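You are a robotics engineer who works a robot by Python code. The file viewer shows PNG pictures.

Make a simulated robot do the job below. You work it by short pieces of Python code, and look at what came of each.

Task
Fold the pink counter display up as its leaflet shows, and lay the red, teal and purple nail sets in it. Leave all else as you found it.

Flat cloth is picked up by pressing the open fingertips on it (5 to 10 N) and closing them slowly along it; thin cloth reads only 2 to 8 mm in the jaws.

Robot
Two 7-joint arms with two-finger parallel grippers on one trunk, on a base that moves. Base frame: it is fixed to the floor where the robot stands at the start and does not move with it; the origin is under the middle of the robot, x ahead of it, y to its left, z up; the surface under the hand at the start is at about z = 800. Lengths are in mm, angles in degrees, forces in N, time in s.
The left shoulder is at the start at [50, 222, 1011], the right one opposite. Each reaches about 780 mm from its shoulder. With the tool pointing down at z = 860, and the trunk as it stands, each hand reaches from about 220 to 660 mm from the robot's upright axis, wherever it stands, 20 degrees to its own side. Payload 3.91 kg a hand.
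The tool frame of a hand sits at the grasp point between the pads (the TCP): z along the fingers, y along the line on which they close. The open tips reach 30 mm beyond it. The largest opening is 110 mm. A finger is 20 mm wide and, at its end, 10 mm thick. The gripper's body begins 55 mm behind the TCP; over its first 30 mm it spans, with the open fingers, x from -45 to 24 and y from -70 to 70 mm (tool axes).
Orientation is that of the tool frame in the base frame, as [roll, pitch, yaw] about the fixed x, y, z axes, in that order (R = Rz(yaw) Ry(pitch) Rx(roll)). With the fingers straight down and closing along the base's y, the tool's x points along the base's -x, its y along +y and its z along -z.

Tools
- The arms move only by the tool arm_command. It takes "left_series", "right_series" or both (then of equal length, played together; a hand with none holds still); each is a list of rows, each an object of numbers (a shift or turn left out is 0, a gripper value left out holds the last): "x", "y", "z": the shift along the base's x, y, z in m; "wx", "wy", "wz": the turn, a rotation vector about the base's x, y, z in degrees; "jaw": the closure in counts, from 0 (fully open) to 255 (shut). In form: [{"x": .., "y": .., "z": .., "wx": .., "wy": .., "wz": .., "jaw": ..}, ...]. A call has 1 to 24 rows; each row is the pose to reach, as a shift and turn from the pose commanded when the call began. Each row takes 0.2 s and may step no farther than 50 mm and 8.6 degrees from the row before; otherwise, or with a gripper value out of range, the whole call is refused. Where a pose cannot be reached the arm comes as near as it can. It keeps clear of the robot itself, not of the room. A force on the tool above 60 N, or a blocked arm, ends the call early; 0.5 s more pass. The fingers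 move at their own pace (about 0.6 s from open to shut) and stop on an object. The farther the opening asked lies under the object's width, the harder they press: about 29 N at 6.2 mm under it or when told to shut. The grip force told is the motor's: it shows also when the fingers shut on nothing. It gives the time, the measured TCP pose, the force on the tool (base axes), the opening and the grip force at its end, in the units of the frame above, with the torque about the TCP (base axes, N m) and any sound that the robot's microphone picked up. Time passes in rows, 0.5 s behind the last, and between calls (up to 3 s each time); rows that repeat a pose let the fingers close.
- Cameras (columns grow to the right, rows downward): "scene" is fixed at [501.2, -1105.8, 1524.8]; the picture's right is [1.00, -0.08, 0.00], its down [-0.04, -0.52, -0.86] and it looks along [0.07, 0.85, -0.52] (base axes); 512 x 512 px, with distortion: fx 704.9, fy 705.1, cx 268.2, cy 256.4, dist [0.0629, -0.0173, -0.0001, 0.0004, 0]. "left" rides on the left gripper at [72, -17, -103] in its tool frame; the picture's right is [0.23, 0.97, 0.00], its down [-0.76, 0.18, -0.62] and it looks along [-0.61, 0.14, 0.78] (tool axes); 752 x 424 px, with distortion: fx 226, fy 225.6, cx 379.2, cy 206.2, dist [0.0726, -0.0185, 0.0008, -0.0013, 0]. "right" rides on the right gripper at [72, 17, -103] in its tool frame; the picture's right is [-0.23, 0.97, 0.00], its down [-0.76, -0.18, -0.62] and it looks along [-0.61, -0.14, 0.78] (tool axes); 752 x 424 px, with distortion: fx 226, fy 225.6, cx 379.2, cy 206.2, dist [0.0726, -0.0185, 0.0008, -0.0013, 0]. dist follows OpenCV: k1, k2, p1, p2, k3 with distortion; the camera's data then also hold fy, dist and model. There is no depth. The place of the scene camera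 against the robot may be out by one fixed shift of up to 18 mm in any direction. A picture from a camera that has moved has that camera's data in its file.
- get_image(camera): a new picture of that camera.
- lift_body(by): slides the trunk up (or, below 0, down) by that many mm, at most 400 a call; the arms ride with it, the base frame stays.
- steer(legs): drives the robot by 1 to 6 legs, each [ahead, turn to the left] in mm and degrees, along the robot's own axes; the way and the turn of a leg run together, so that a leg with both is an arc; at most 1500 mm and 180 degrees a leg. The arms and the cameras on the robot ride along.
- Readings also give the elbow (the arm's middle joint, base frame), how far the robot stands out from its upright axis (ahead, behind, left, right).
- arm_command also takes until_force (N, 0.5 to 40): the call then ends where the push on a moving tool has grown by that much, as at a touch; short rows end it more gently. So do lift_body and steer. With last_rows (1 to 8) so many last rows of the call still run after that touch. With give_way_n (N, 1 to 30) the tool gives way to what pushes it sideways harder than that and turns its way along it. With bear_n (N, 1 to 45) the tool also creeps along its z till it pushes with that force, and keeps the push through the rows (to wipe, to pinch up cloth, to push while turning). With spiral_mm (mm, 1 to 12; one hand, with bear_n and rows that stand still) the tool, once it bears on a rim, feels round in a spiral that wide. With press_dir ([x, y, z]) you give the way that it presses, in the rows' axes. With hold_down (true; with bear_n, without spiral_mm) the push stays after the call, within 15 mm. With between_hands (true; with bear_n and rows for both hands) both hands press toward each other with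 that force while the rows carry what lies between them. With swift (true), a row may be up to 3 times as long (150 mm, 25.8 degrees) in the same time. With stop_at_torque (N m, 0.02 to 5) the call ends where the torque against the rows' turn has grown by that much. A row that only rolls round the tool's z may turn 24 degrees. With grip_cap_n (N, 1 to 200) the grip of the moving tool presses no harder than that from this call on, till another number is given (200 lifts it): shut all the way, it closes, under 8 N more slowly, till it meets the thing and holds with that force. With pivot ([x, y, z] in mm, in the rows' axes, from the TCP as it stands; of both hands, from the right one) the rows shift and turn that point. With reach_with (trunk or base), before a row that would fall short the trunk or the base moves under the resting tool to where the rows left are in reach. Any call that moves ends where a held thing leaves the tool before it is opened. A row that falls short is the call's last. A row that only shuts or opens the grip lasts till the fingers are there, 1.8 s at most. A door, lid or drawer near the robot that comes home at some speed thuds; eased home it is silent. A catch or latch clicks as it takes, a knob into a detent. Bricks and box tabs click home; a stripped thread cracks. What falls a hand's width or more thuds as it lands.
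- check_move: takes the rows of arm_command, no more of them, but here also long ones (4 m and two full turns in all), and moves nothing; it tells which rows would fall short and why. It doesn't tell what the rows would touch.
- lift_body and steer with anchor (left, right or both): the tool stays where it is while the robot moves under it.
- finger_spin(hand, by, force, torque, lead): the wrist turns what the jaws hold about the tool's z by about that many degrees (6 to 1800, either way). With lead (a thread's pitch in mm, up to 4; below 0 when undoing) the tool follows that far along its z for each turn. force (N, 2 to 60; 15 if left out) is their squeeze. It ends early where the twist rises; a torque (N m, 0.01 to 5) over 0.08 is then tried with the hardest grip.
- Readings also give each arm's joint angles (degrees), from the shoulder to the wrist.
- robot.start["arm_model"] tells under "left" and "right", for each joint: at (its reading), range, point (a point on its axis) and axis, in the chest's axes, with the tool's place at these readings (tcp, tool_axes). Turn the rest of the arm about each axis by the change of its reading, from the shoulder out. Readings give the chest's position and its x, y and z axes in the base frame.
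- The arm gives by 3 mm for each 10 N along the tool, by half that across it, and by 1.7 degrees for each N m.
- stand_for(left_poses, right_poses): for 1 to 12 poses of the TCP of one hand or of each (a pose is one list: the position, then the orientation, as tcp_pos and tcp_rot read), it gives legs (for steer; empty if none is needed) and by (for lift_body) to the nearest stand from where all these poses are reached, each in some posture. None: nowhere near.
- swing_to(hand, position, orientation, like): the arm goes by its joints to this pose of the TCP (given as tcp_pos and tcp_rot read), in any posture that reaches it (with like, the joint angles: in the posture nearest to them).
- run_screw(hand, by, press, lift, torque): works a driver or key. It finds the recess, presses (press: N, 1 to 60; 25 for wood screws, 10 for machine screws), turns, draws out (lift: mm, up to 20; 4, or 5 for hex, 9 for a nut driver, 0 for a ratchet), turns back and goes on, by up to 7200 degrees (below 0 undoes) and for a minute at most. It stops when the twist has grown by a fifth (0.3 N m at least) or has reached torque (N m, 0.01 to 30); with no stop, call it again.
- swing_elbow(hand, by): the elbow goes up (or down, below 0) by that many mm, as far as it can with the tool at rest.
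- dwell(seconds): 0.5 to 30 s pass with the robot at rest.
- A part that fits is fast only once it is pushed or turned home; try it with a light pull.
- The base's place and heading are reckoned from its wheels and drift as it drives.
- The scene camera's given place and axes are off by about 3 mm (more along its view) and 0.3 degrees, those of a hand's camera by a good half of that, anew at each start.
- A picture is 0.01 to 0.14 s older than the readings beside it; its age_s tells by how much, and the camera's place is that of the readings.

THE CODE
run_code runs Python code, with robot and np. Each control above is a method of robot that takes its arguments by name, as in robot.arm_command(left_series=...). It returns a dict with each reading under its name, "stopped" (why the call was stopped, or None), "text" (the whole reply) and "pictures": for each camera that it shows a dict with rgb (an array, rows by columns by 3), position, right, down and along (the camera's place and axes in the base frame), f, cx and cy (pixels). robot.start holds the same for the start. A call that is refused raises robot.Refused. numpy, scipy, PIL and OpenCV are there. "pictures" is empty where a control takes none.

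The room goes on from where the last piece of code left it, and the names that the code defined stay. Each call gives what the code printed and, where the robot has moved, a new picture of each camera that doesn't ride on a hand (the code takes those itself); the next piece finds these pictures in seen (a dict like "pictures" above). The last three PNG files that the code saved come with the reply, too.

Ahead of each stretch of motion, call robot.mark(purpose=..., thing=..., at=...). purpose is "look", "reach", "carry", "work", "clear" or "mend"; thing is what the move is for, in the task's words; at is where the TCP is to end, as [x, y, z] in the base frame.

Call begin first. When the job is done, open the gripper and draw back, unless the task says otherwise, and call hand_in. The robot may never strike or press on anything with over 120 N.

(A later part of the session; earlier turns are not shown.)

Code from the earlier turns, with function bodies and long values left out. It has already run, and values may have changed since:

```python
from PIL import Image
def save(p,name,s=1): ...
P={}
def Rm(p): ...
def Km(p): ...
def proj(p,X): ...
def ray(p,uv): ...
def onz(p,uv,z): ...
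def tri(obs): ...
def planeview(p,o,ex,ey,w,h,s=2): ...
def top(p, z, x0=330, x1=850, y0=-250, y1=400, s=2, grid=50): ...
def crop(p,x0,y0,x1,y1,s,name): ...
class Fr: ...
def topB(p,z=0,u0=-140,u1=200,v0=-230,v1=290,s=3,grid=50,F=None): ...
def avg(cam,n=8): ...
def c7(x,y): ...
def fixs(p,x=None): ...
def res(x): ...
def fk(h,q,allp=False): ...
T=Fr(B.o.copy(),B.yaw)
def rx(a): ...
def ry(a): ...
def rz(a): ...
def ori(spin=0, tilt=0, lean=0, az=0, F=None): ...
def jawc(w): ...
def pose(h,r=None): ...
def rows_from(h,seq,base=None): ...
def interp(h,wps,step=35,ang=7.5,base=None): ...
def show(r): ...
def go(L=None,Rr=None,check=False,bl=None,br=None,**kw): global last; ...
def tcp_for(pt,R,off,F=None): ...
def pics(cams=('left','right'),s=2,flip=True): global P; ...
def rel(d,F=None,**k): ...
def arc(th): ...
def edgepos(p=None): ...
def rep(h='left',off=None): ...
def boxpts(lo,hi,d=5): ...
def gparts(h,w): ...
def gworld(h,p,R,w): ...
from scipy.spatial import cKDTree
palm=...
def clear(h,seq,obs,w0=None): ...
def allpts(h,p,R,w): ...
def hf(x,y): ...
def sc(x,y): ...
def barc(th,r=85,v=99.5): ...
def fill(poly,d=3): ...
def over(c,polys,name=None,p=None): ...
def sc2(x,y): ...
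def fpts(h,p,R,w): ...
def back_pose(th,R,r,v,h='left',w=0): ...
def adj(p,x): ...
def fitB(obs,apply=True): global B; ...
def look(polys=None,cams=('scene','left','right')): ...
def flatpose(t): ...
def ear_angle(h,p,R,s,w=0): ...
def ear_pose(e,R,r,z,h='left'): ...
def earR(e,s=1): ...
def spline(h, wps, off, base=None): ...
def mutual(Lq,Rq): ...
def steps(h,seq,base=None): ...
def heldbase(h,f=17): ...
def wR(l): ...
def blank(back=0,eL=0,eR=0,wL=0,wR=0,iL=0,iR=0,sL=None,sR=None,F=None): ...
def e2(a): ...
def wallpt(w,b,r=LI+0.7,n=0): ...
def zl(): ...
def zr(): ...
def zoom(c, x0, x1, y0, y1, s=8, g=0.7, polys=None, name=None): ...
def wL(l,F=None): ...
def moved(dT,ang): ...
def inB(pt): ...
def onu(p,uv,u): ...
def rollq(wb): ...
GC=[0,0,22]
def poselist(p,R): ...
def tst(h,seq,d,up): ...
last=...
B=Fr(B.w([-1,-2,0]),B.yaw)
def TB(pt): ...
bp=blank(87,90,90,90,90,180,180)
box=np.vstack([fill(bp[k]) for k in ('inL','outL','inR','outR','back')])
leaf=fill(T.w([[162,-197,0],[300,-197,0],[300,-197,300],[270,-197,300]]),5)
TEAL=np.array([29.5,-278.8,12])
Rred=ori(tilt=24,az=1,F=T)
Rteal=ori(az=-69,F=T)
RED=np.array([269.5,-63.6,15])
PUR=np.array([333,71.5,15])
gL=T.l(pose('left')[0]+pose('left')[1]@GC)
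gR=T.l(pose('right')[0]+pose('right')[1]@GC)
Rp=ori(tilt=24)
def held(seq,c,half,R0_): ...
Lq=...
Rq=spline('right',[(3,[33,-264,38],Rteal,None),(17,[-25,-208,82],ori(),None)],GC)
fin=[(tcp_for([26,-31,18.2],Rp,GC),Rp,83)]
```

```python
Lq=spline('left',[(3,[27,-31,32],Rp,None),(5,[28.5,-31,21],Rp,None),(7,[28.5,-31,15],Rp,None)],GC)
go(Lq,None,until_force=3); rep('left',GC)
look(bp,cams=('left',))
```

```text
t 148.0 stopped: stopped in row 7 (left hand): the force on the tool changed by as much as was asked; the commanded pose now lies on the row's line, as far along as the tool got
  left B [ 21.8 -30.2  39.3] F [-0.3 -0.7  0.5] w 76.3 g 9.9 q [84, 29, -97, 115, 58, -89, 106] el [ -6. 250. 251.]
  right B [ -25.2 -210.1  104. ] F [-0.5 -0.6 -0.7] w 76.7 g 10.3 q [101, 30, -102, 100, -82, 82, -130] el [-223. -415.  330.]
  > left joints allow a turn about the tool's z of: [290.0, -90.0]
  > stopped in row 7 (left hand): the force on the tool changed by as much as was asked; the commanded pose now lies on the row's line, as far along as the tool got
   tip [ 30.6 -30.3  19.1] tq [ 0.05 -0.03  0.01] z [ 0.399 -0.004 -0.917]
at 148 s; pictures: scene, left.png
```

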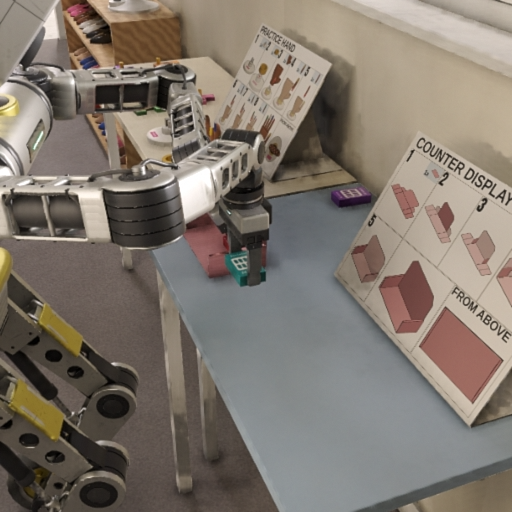

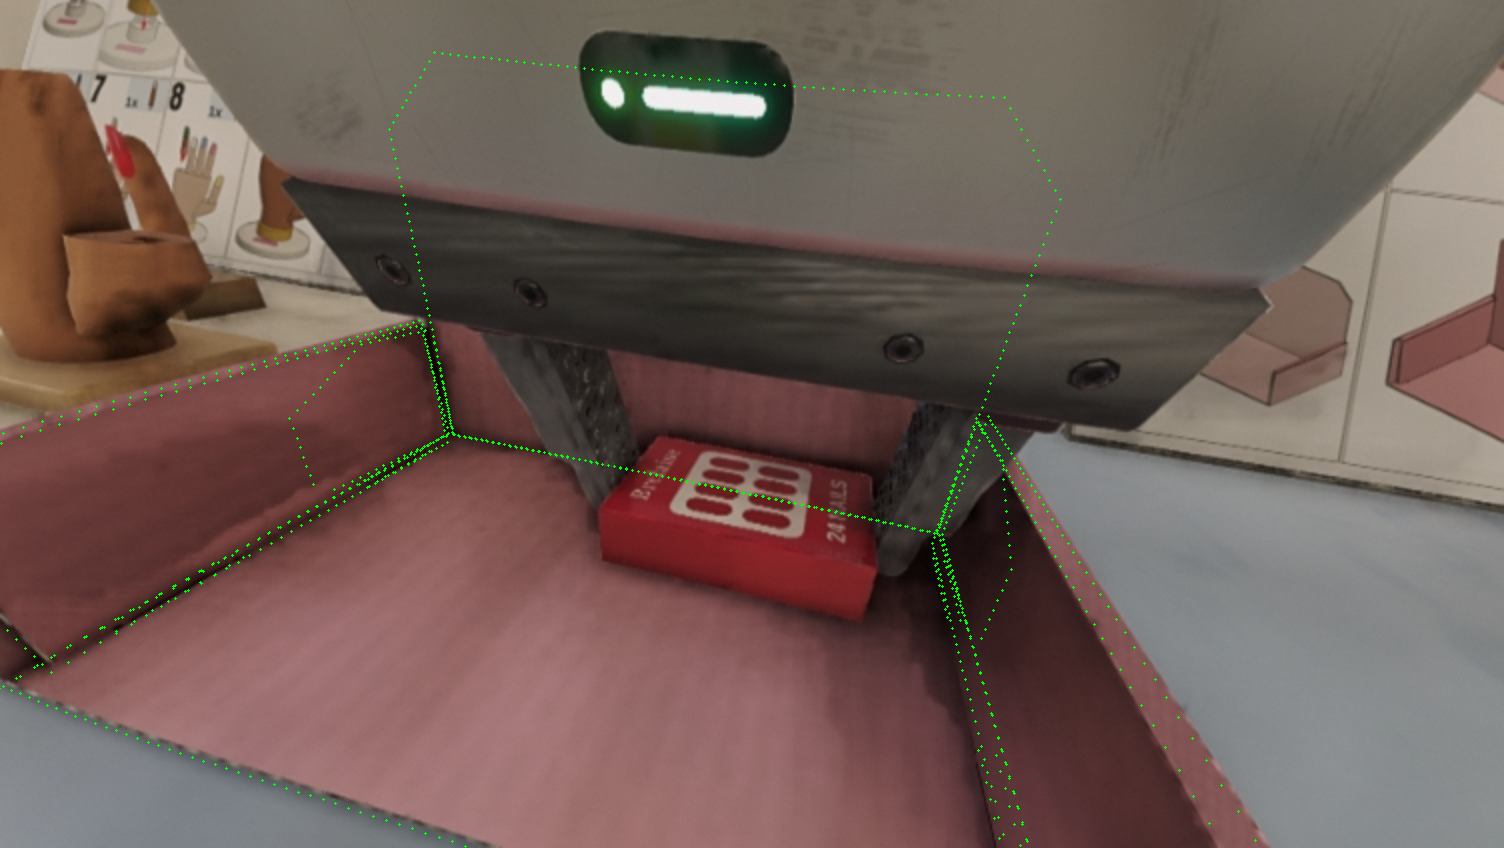

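```python
Rpur=ori(tilt=24,az=-2,F=T); c=B.l(pose('left')[0]+pose('left')[1]@GC); cr=B.l(pose('right')[0]+pose('right')[1]@GC)
LA=spline('left',[(1,c,Rp,84),(2,c+[-0.5,0,1],Rp,84),(4,[21,-28,58],Rp,84),(7,[24,-8,150],Rp,70),(10,[104,28,172],Rp,70),(15,[280,76,128],Rpur,70),(19,TB(PUR+[-2,0,38]),Rpur,70)],GC)
RA=spline('right',[(9,cr,ori(),None),(17,[-22,-36,78],ori(),None),(19,[-22,-30,52],ori(),None)],GC)
fin=[(tcp_for(PUR,Rpur,GC,T),Rpur,70)]
wall=fill(T.w([[403,-100,0],[403,200,0],[403,200,300],[403,-100,300]]),6)
leaf2=fill(T.w([[206,231,0],[403,231,0],[403,231,320],[300,231,320]]),6)
steps('left',LA); steps('right',RA); mutual(LA,RA)
clear('left',LA+fin,{'box':box,'wall':wall,'leaf2':leaf2,'palm':palm}); clear('right',RA,{'box':box}); print(held(RA,11.3,[23,38.5,10],ori()))
r=go(LA+fin,RA,check=True)
```

```text
max step 43 0.6 rows 19
max step 31 0.0 rows 19
mutual [65, 65, 66, 68, 72, 79, 88, 99, 115, 130, 128, 120, 119, 124, 129, 130, 137, 147, 154]
{'f+/box': (15.1, 0), 'f+/table': (3.6, 19), 'f-/box': (6.7, 1), 'f-/table': (3.6, 19), 'body/box': (27.5, 0)}
{'f+/box': (25.9, 12), 'f+/table': (44.0, 18), 'f-/box': (16.7, 18), 'f-/table': (44.0, 18), 'body/box': (43.0, 18)}
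[75, 75, 75, 75, 75, 75, 75, 75, 75, 68, 51, 30, 22, 21, 20, 22, 28, 27, 28]
every row is in reach
at 148 s; pictures: scene
```

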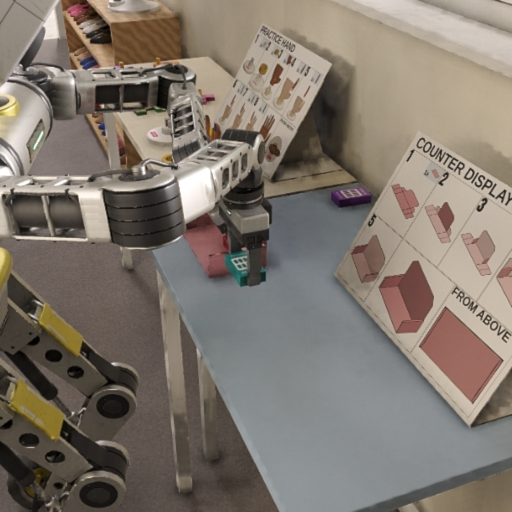

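```python
robot.mark(purpose='clear',thing='red nail set',at=LA[3][0].tolist())
go(LA[:4],None); rep('left',GC)
if last['left_grip_width']>81 and last['stopped'] is None:
    robot.mark(purpose='reach',thing='purple nail set (left hand; right hand carries the teal set)',at=fin[0][0].tolist())
    go(LA[4:],RA[4:]); rep('right',GC); print(T.l(pose('left')[0]+pose('left')[1]@GC))
look(bp,cams=('left','right'))
Image.fromarray(topB(P['left'],20,270,400,10,140,7,grid=10,F=T)).save('a.png')
Image.fromarray(topB(P['right'],1.7,-80,80,-120,120,5,grid=20)).save('b.png')
```

```text
t 149.5 stopped: None
  left B [ 10.8 -29.7  78.6] F [0.5 0.3 0.3] w 83.8 g 0.1 q [88, 29, -94, 118, 63, -94, 107] el [ -5. 253. 271.]
  right B [ -25.1 -210.   104. ] F [-0.2  0.5  0.3] w 76.7 g 9.5 q [101, 30, -102, 100, -82, 82, -130] el [-223. -415.  330.]
  > left joints allow a turn about the tool's z of: [290.0, -80.0]
   tip [ 19.8 -29.7  58.5] tq [0.   0.01 0.01] z [ 0.41  -0.002 -0.912]
t 153.0 stopped: None
  left B [326.1  85.3  72.5] F [0.2 0.7 0.4] w 71.5 g 0.2 q [85, 25, -85, 41, 71, -68, 34] el [  3. 229. 256.]
  right B [-21.7 -29.1  76. ] F [-0.2 -0.4 -0.3] w 76.7 g 9.9 q [98, 0, -101, 87, -82, 79, -112] el [-149. -285.  318.]
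  > left joints allow a turn about the tool's z of: [200.0, -140.0]
  > right joints allow a turn about the tool's z of: [300.0, -60.0]
   tip [-21.6 -29.1  54. ] tq [-0.04  0.    0.  ] z [ 0.003 -0.002 -1.   ]
[329.87874309  71.85191231  52.35554567]
at 153 s; pictures: scene, right.png, a.png, b.png
```

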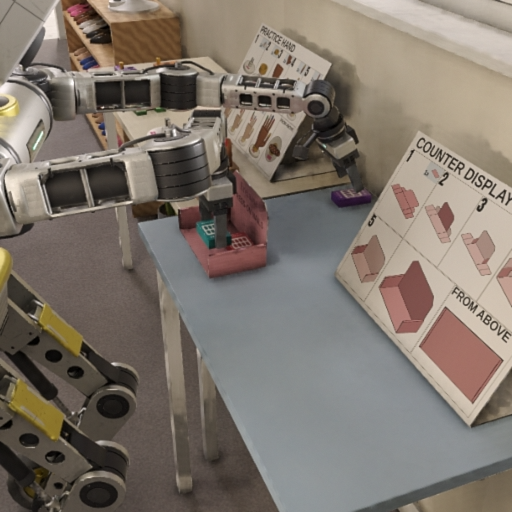

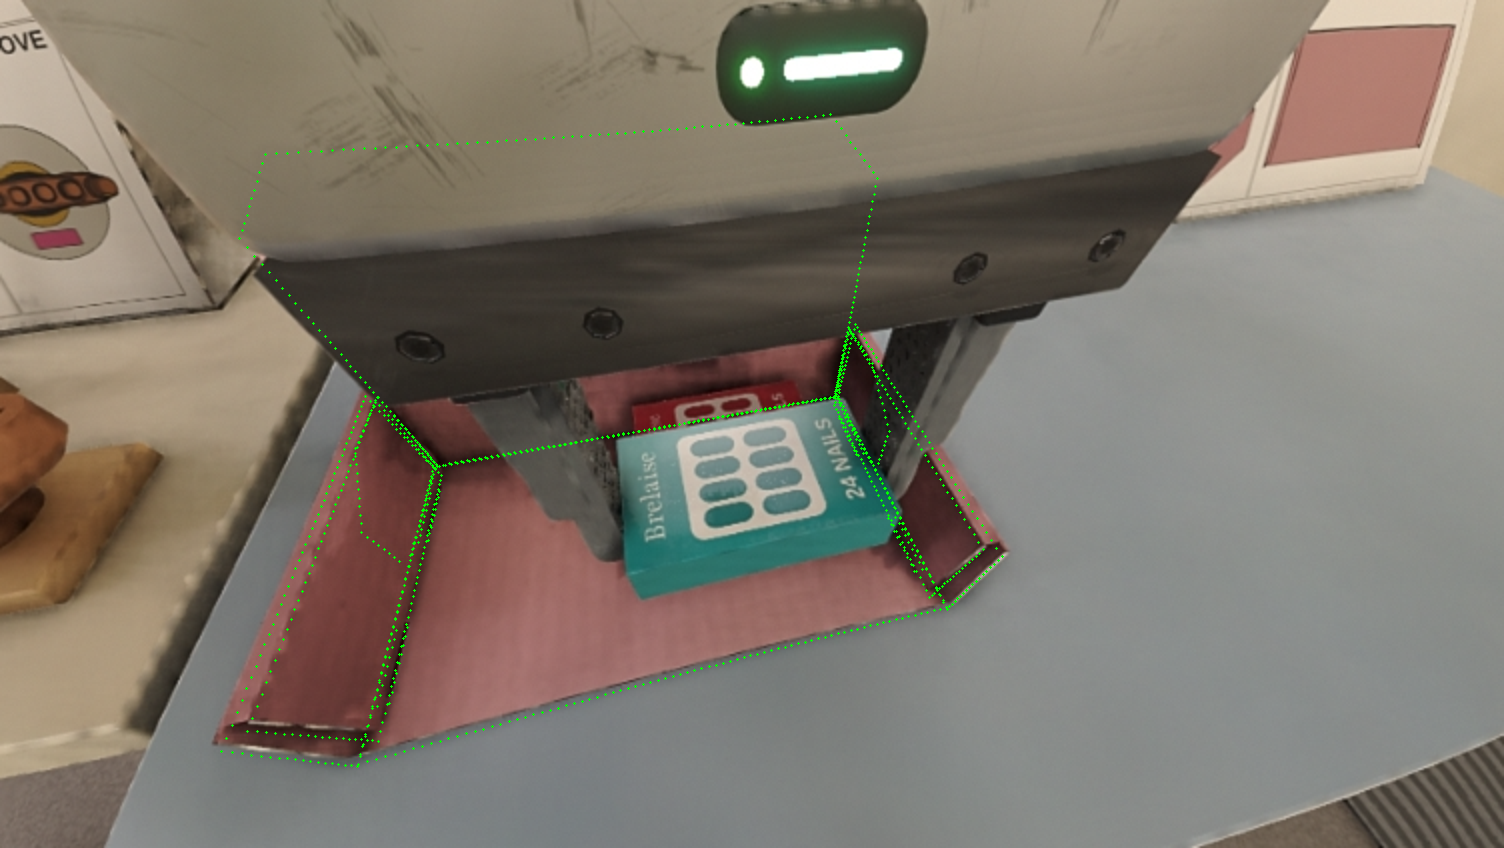

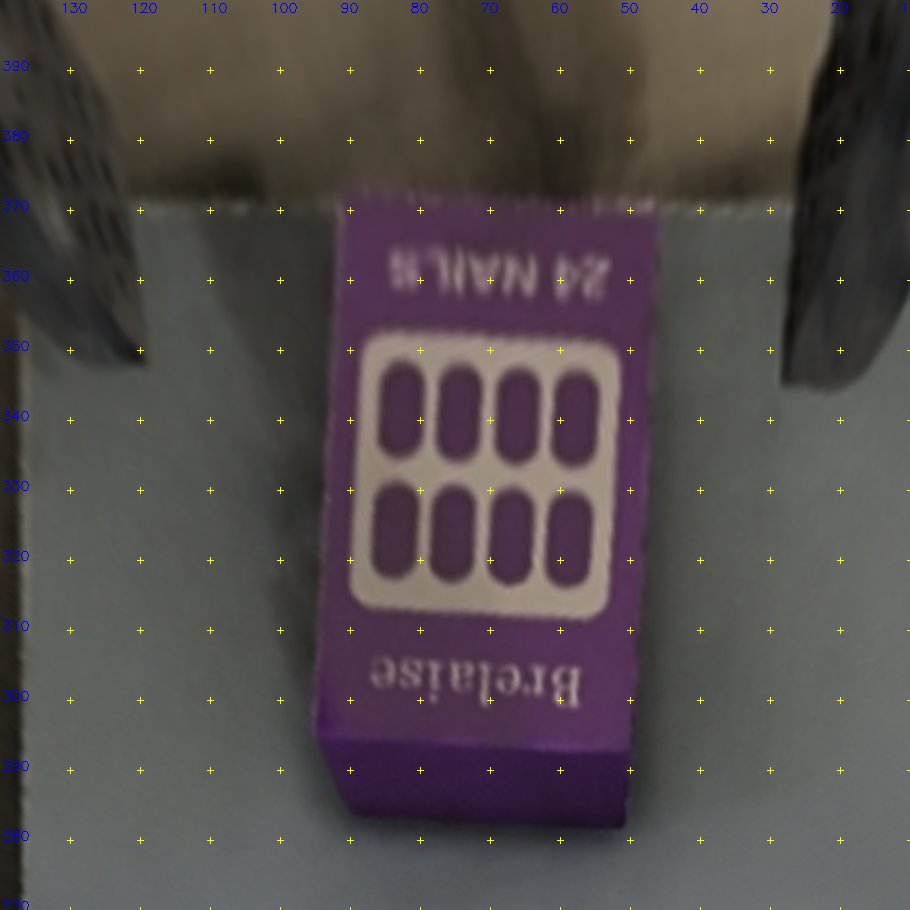

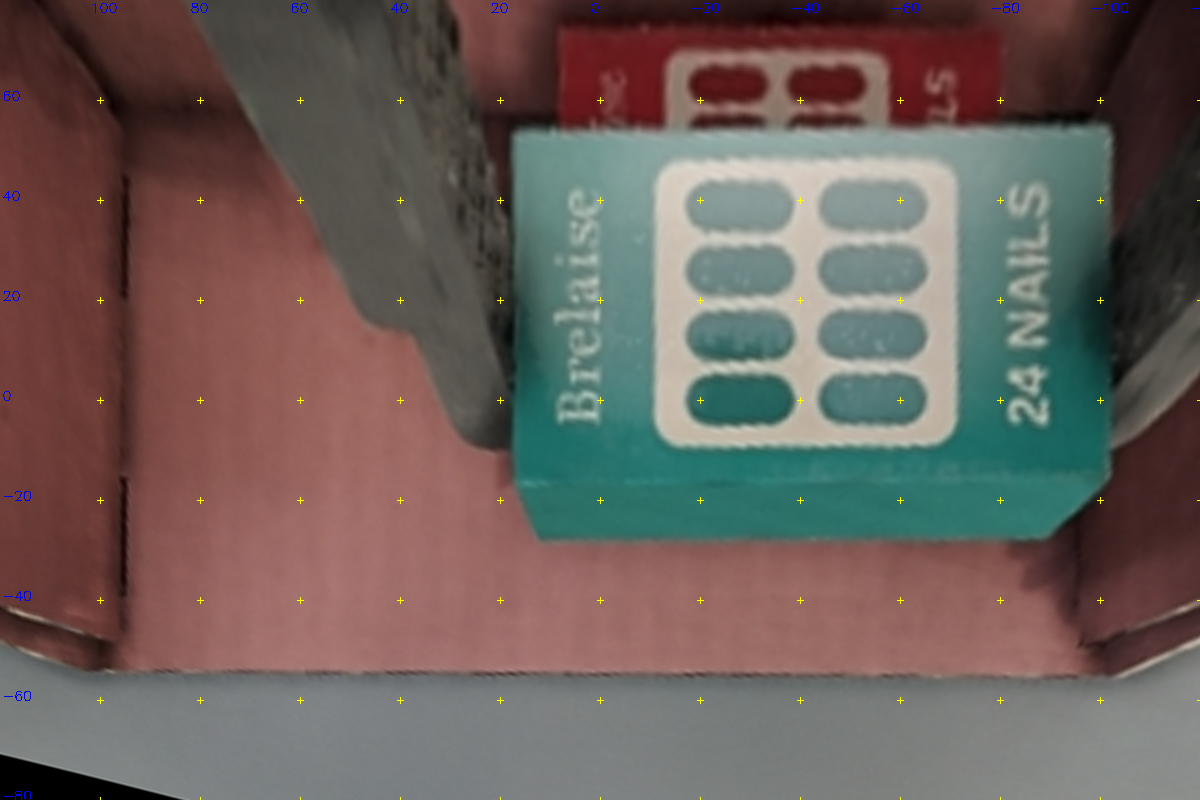

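```python
PUR=np.array([332.5,70.6,15]); Rpur=ori(tilt=24,az=-2.5,F=T)
Lq=spline('left',[(5,TB(PUR),Rpur,66)],GC)
Rq=spline('right',[(3,[-21.5,-30.5,27],ori(),None),(5,[-21,-30.5,16.5],ori(),None),(7,[-21,-30.5,10],ori(),None)],GC)
robot.mark(purpose='carry',thing='teal nail set',at=Rq[-1][0].tolist())
go(Lq,Rq,until_force=3); rep('right',GC); print(T.l(pose('left')[0]+pose('left')[1]@GC))
look(bp,cams=('left','right'))
```

```text
t 155.7 stopped: stopped in row 7 (right hand): the force on the tool changed by as much as was asked; the commanded pose now lies on the row's line, as far along as the tool got
  left B [328.5  83.5  33.3] F [0.5 0.5 0.6] w 65.4 g 0.0 q [81, 23, -84, 37, 70, -63, 32] el [ -3. 221. 238.]
  right B [-21.6 -31.7  34.7] F [-0.2 -0.6  0.1] w 76.7 g 10.2 q [93, 0, -104, 86, -85, 76, -112] el [-147. -281.  294.]
  > left joints allow a turn about the tool's z of: [200.0, -140.0]
  > right joints allow a turn about the tool's z of: [300.0, -60.0]
  > stopped in row 7 (right hand): the force on the tool changed by as much as was asked; the commanded pose now lies on the row's line, as far along as the tool got
   tip [-21.6 -31.7  12.7] tq [ 0.03 -0.03 -0.03] z [-0. -0. -1.]
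[332.44556677  69.77283447  13.24915845]
at 156 s; pictures: scene, left.png, right.png
```

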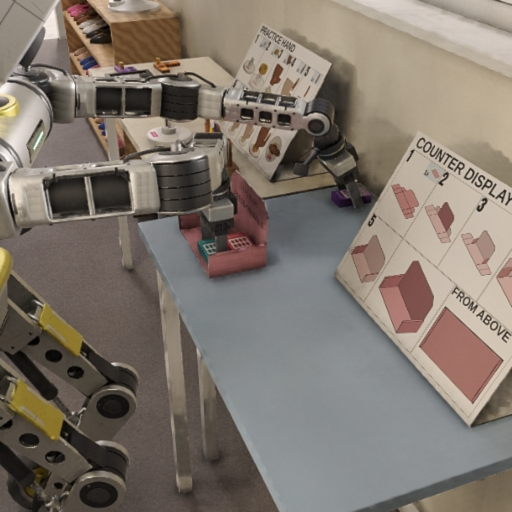

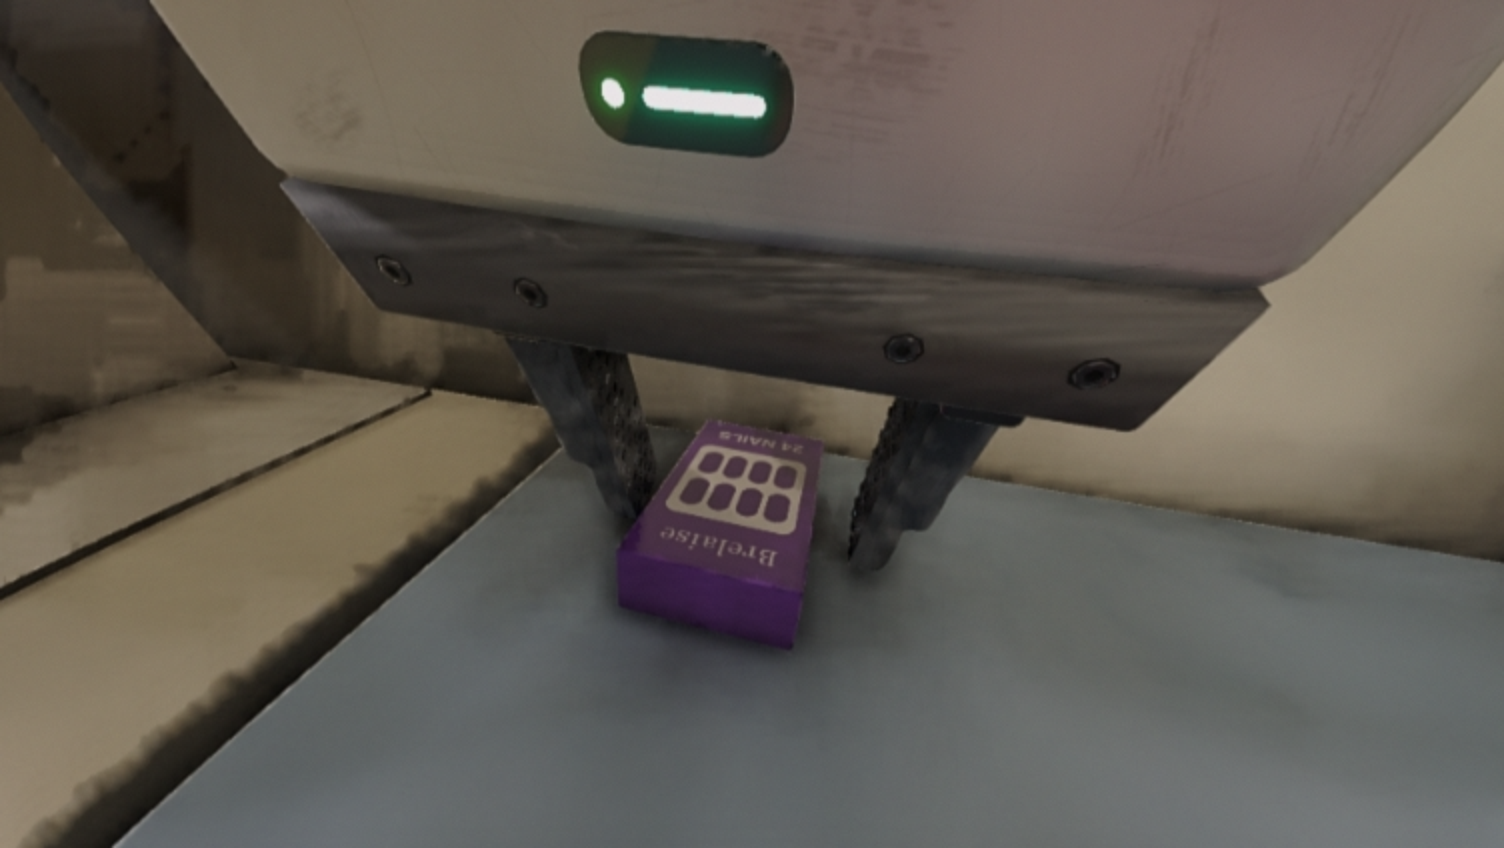

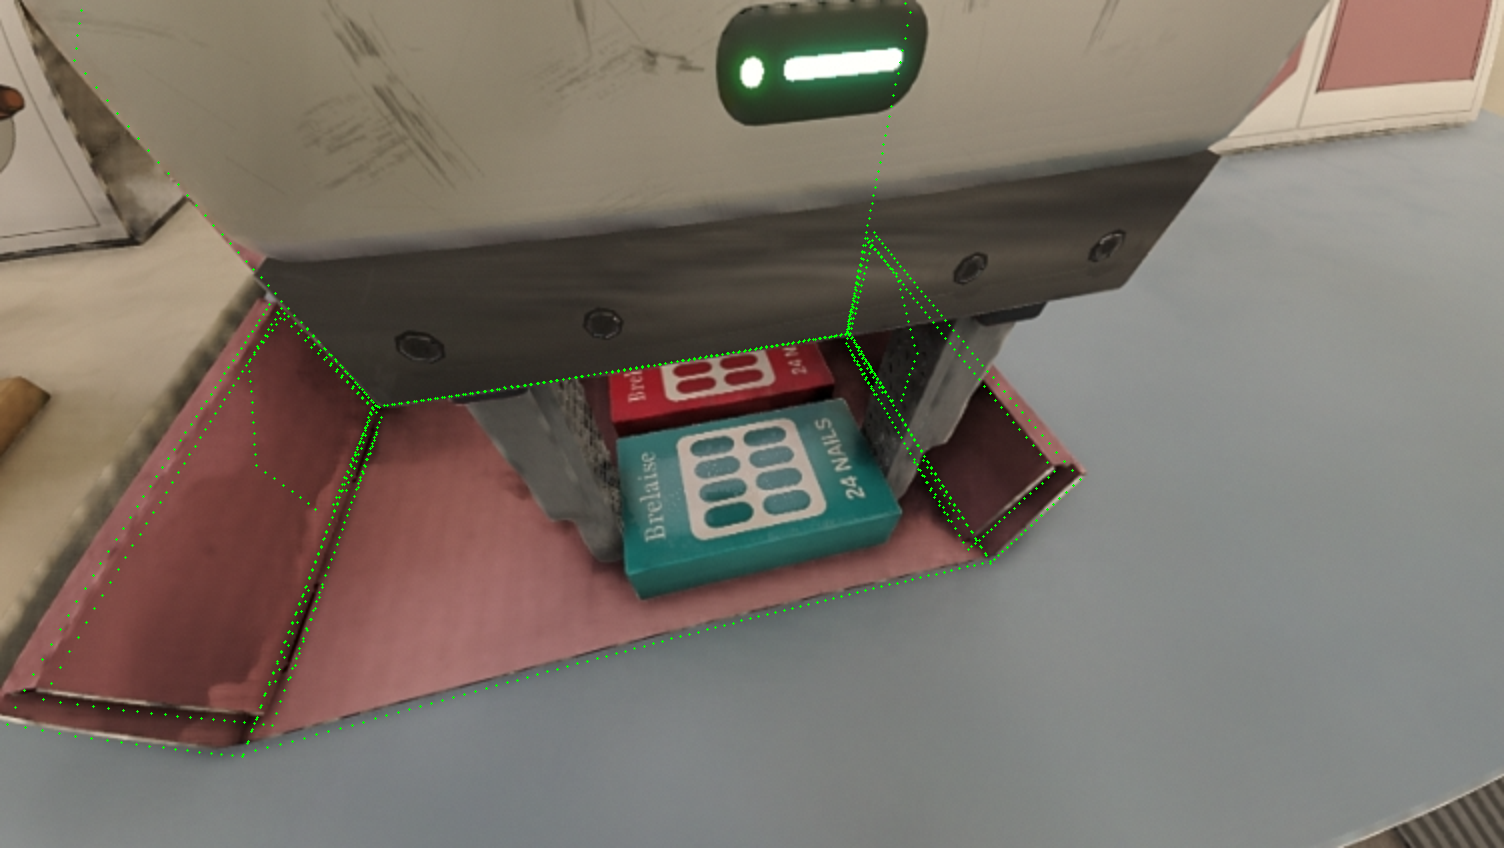

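```python
robot.mark(purpose='reach',thing='purple nail set',at=pose('left')[0].tolist())
r=robot.arm_command(left_series=[dict(jaw=255)],right_series=[dict(jaw=jawc(83.5))],grip_cap_n=12); last=r; show(r)
c=B.l(pose('left')[0]+pose('left')[1]@GC); cr=B.l(pose('right')[0]+pose('right')[1]@GC); print(c,cr)
Lq=spline('left',[(2,c+[-3,0,26],Rpur,None),(6,[272,76,140],Rpur,None),(11,[108,56,174],Rp,None),(15,[-2,48,152],Rp,None),(19,[3,48,58],Rp,None)],GC)
Rq=spline('right',[(3,cr+[-4,1,50],ori(),83.5),(6,[-52,-84,104],ori(az=4),90),(12,[-95,-215,120],ori(az=14,tilt=4),100)],GC)
fin=[(tcp_for([7,48,c[2]+1.7],Rp,GC),Rp,52)]
steps('left',Lq); steps('right',Rq); mutual(Lq+fin,Rq)
sets=B.w(boxpts([-45,-70,2],[54,8.5,22],3))
clear('left',Lq+fin,{'box':box,'leaf2':leaf2,'palm':palm,'sets':sets}); clear('right',Rq,{'box':box}); print(held(Lq+fin,c[2],[38.5,23,10],Rp))
r=go(Lq+fin,Rq,check=True)
```

```text
t 157.4 stopped: None
  left B [328.5  83.6  32.9] F [-0.   0.3  0.2] w 44.9 g 10.6 q [81, 23, -84, 37, 70, -63, 32] el [ -1. 218. 238.]
  right B [-21.6 -31.7  34.7] F [ 0.2 -0.6 -0.1] w 82.5 g 0.1 q [94, 0, -104, 86, -85, 76, -112] el [-144. -281.  293.]
  > left_mean force: [-0.02, 0.13, -0.05]
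  > right_mean force: [0.15, -0.28, 0.24]
  > left joints allow a turn about the tool's z of: [200.0, -140.0]
  > right joints allow a turn about the tool's z of: [300.0, -60.0]
[337.57213435  83.20000167  12.84912791] [-21.60450899 -31.73448     12.7       ]
max step 37 0.5 rows 19
max step 28 1.8 rows 12
mutual [154, 154, 149, 144, 148, 153, 151, 145, 142, 143, 153, 168, 160, 152, 148, 147, 144, 144, 143, 144]
{'f+/box': (5.0, 19), 'f+/table': (3.2, 19), 'f-/box': (34.3, 11), 'f-/sets': (2.5, 19), 'f-/table': (3.2, 19), 'body/box': (26.9, 19)}
{'f+/table': (22.4, 0), 'f-/box': (6.2, 0), 'f-/table': (22.4, 0), 'body/box': (40.5, 0)}
[238, 235, 227, 210, 190, 169, 144, 112, 79, 50, 35, 33, 28, 26, 30, 27, 26, 23, 18, 12]
every row is in reach
at 157 s; pictures: scene
```

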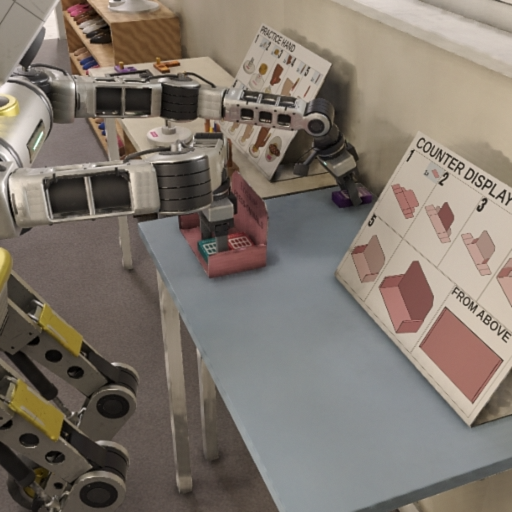

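```python
robot.mark(purpose='carry',thing='purple nail set',at=fin[0][0].tolist())
go(Lq,Rq); rep('left',GC)
look(bp,cams=('left','right'))
Image.fromarray(topB(P['left'],21.7,-80,80,-120,120,5,grid=20)).save('a.png')
```

```text
t 161.7 stopped: None
  left B [-6.5 46.9 80.7] F [-0.2  0.2 -0.4] w 45.0 g 11.2 q [87, 45, -94, 133, 61, -94, 105] el [-24. 327. 268.]
  right B [ -96.4 -213.5  142.9] F [ 0.4  0.7 -1. ] w 99.6 g 0.0 q [106, 42, -97, 119, -81, 84, -134] el [-272. -457.  342.]
  > left joints allow a turn about the tool's z of: [290.0, -70.0]
  > right joints allow a turn about the tool's z of: [310.0, -30.0]
   tip [ 2.5 46.9 60.6] tq [ 0.02  0.   -0.02] z [ 0.408 -0.    -0.913]
at 162 s; pictures: scene, left.png, right.png, a.png
```

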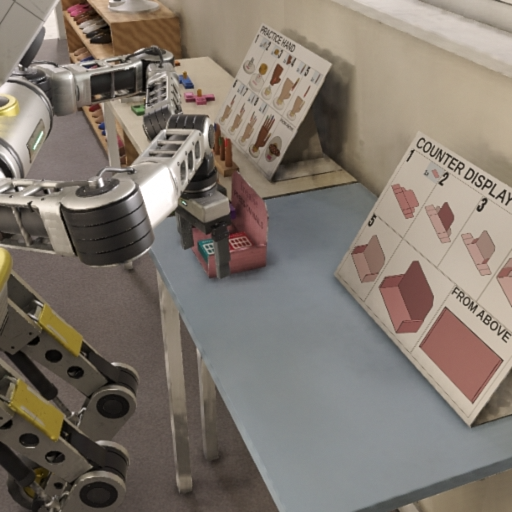

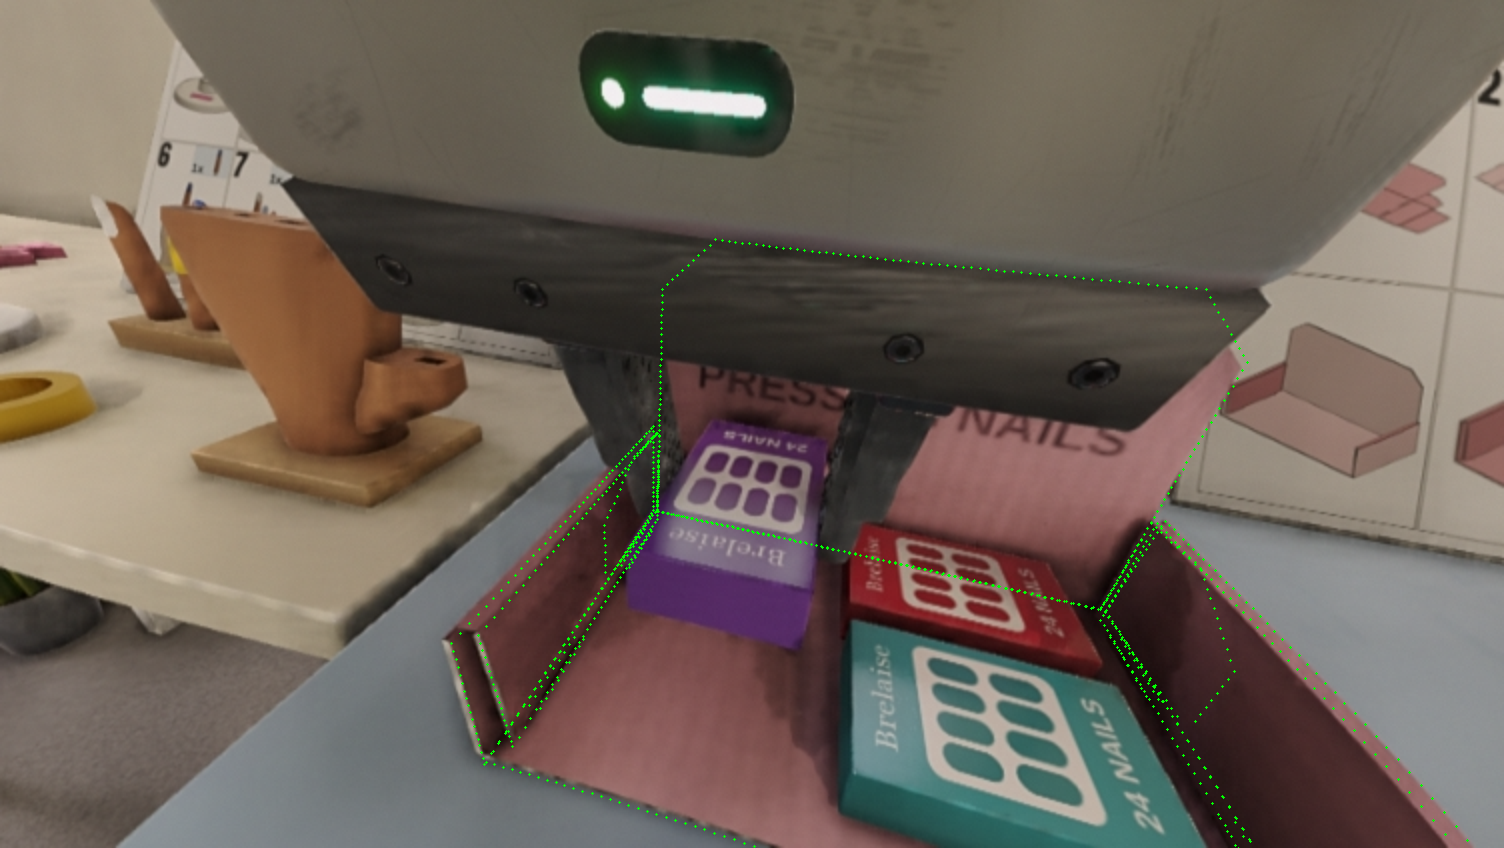

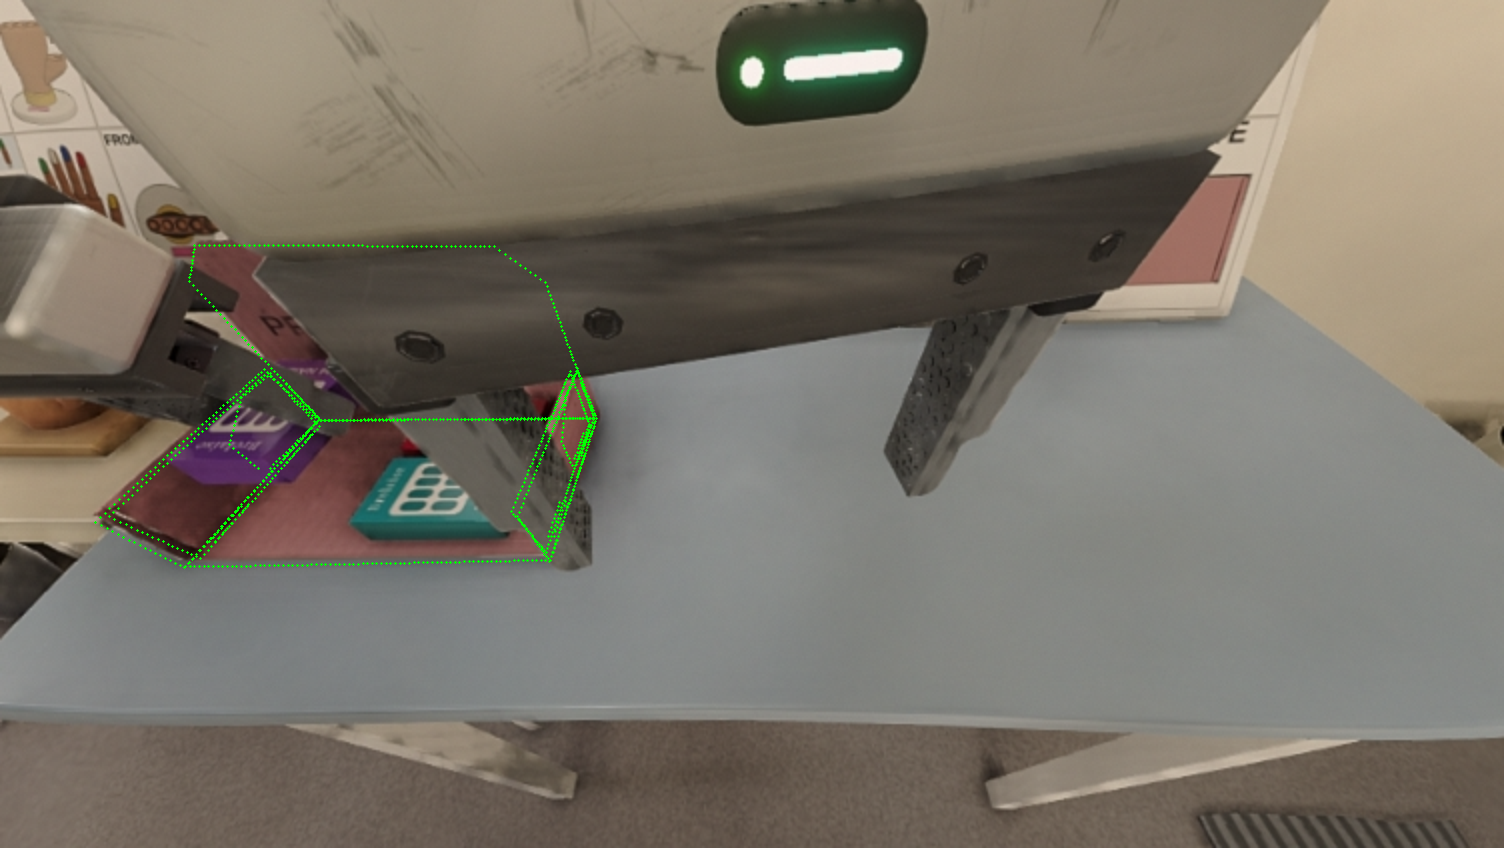

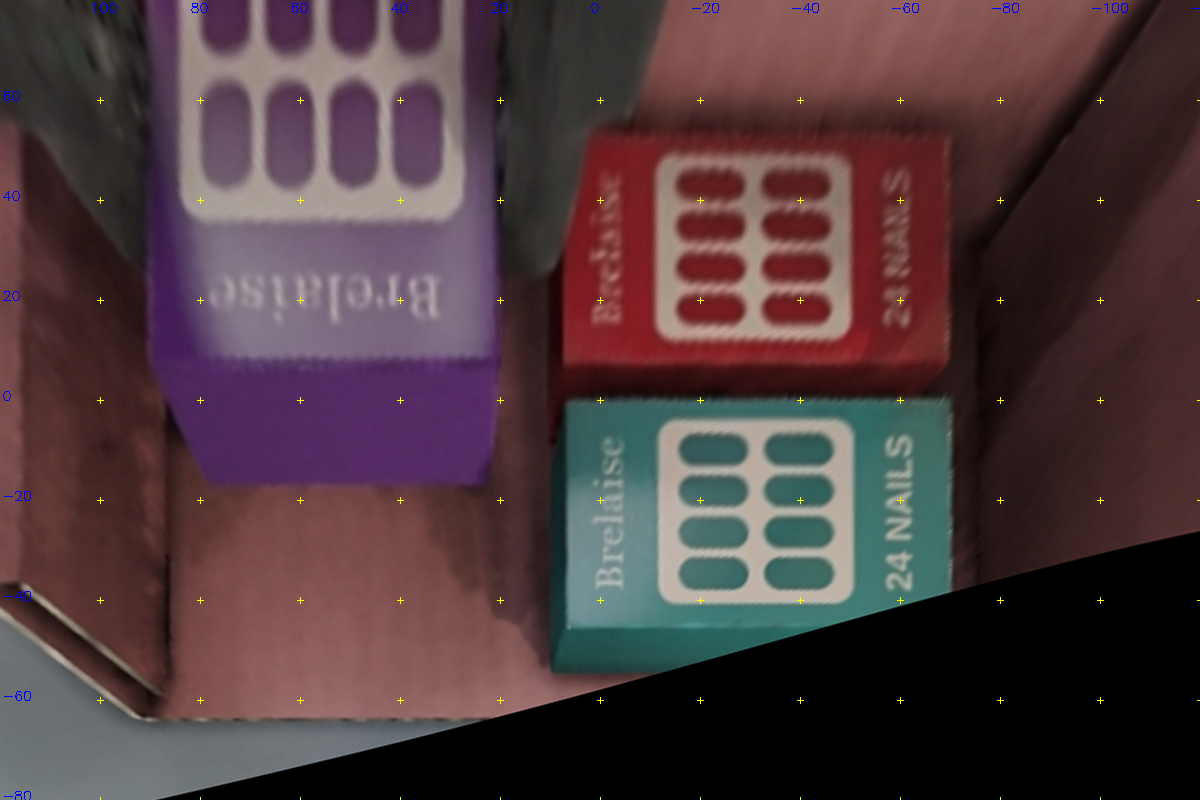

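```python
Lq=spline('left',[(3,[7,48,29],Rp,None),(5,[8,48,18],Rp,None),(7,[8,48,11],Rp,None)],GC)
go(Lq,None,until_force=3); rep('left',GC)
look(bp,cams=('left',))
c=B.l(pose('left')[0]+pose('left')[1]@GC)
LA=spline('left',[(1,c,Rp,51),(2,c+[0,0,1],Rp,51),(5,[2,48,66],ori(tilt=21),51),(11,[-34,70,170],ori(tilt=8),100)],GC)
clear('left',LA,{'box':box,'palm':palm,'sets':sets}); r=go(LA,None,check=True)
```

```text
t 164.3 stopped: stopped in row 7 (left hand): the force on the tool changed by as much as was asked; the commanded pose now lies on the row's line, as far along as the tool got
  left B [ 2.  50.2 35.6] F [-0.8  0.4 -0.4] w 45.0 g 11.2 q [82, 45, -98, 130, 54, -89, 105] el [-29. 334. 247.]
  right B [ -96.4 -213.5  142.8] F [0.4 0.6 0.7] w 99.6 g 0.1 q [106, 42, -97, 119, -81, 84, -134] el [-273. -454.  344.]
  > left joints allow a turn about the tool's z of: [300.0, -90.0]
  > stopped in row 7 (left hand): the force on the tool changed by as much as was asked; the commanded pose now lies on the row's line, as far along as the tool got
   tip [11.  50.2 15.5] tq [-0.01 -0.01 -0.02] z [ 0.408 -0.    -0.913]
{'f+/box': (3.3, 0), 'f+/table': (4.1, 0), 'f-/box': (34.5, 0), 'f-/sets': (4.6, 2), 'f-/table': (4.1, 0), 'body/box': (27.8, 0)}
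every row is in reach
at 164 s; pictures: scene, left.png
```

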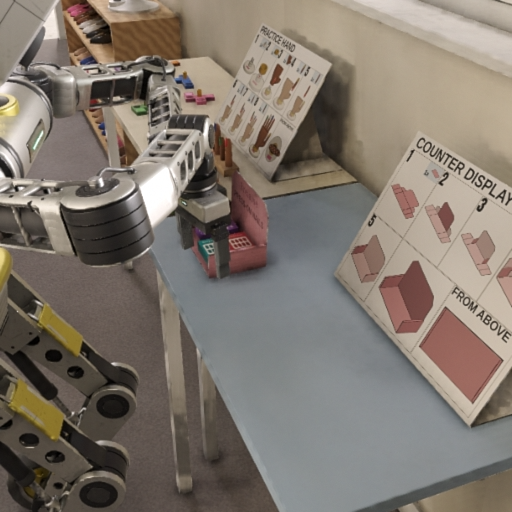

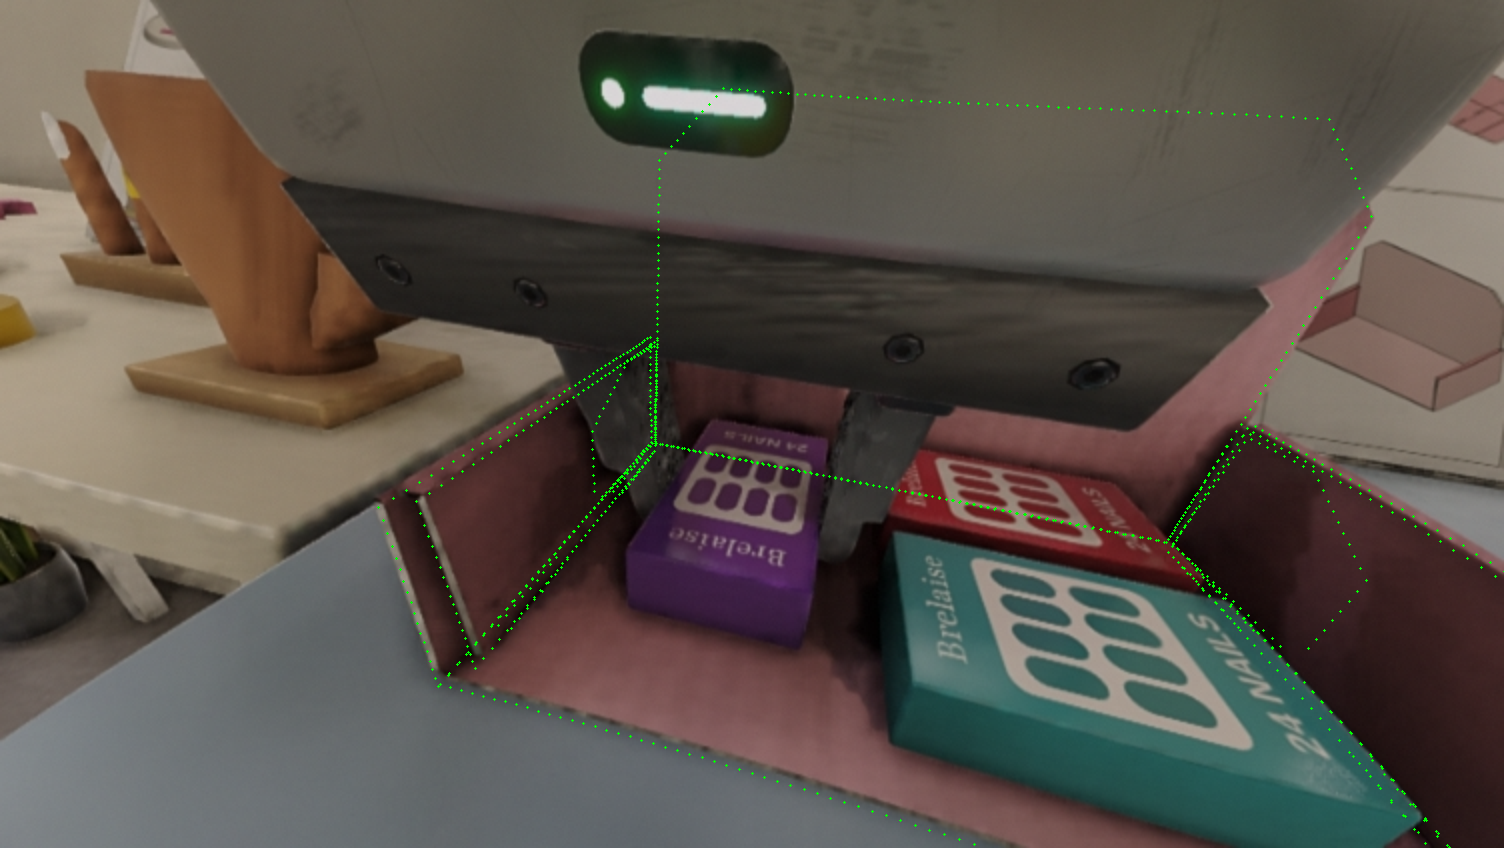

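```python
LA=spline('left',[(1,c,Rp,51),(2,c+[0,0,1],Rp,51),(5,[5,50,66],ori(tilt=21),51),(6,[1,51,88],ori(tilt=19),51),(11,[-34,62,165],ori(tilt=6),104)],GC)
robot.mark(purpose='clear',thing='purple nail set',at=LA[-1][0].tolist())
go(LA,None); rep('left',GC)
look()
```

```text
t 166.8 stopped: None
  left B [-37.8  62.3 186.8] F [-0.3  0.3  0.3] w 104.0 g 0.0 q [99, 48, -78, 127, 100, -102, 98] el [-36. 342. 318.]
  right B [ -96.3 -213.5  142.9] F [-0.6  0.2  0. ] w 99.6 g 0.1 q [106, 42, -97, 119, -81, 84, -134] el [-273. -456.  341.]
  > left joints allow a turn about the tool's z of: [270.0, -70.0]
   tip [-35.6  62.3 164.9] tq [ 0.01  0.02 -0.02] z [ 0.103 -0.002 -0.995]
at 167 s; pictures: scene, scene.png, left.png, right.png
```

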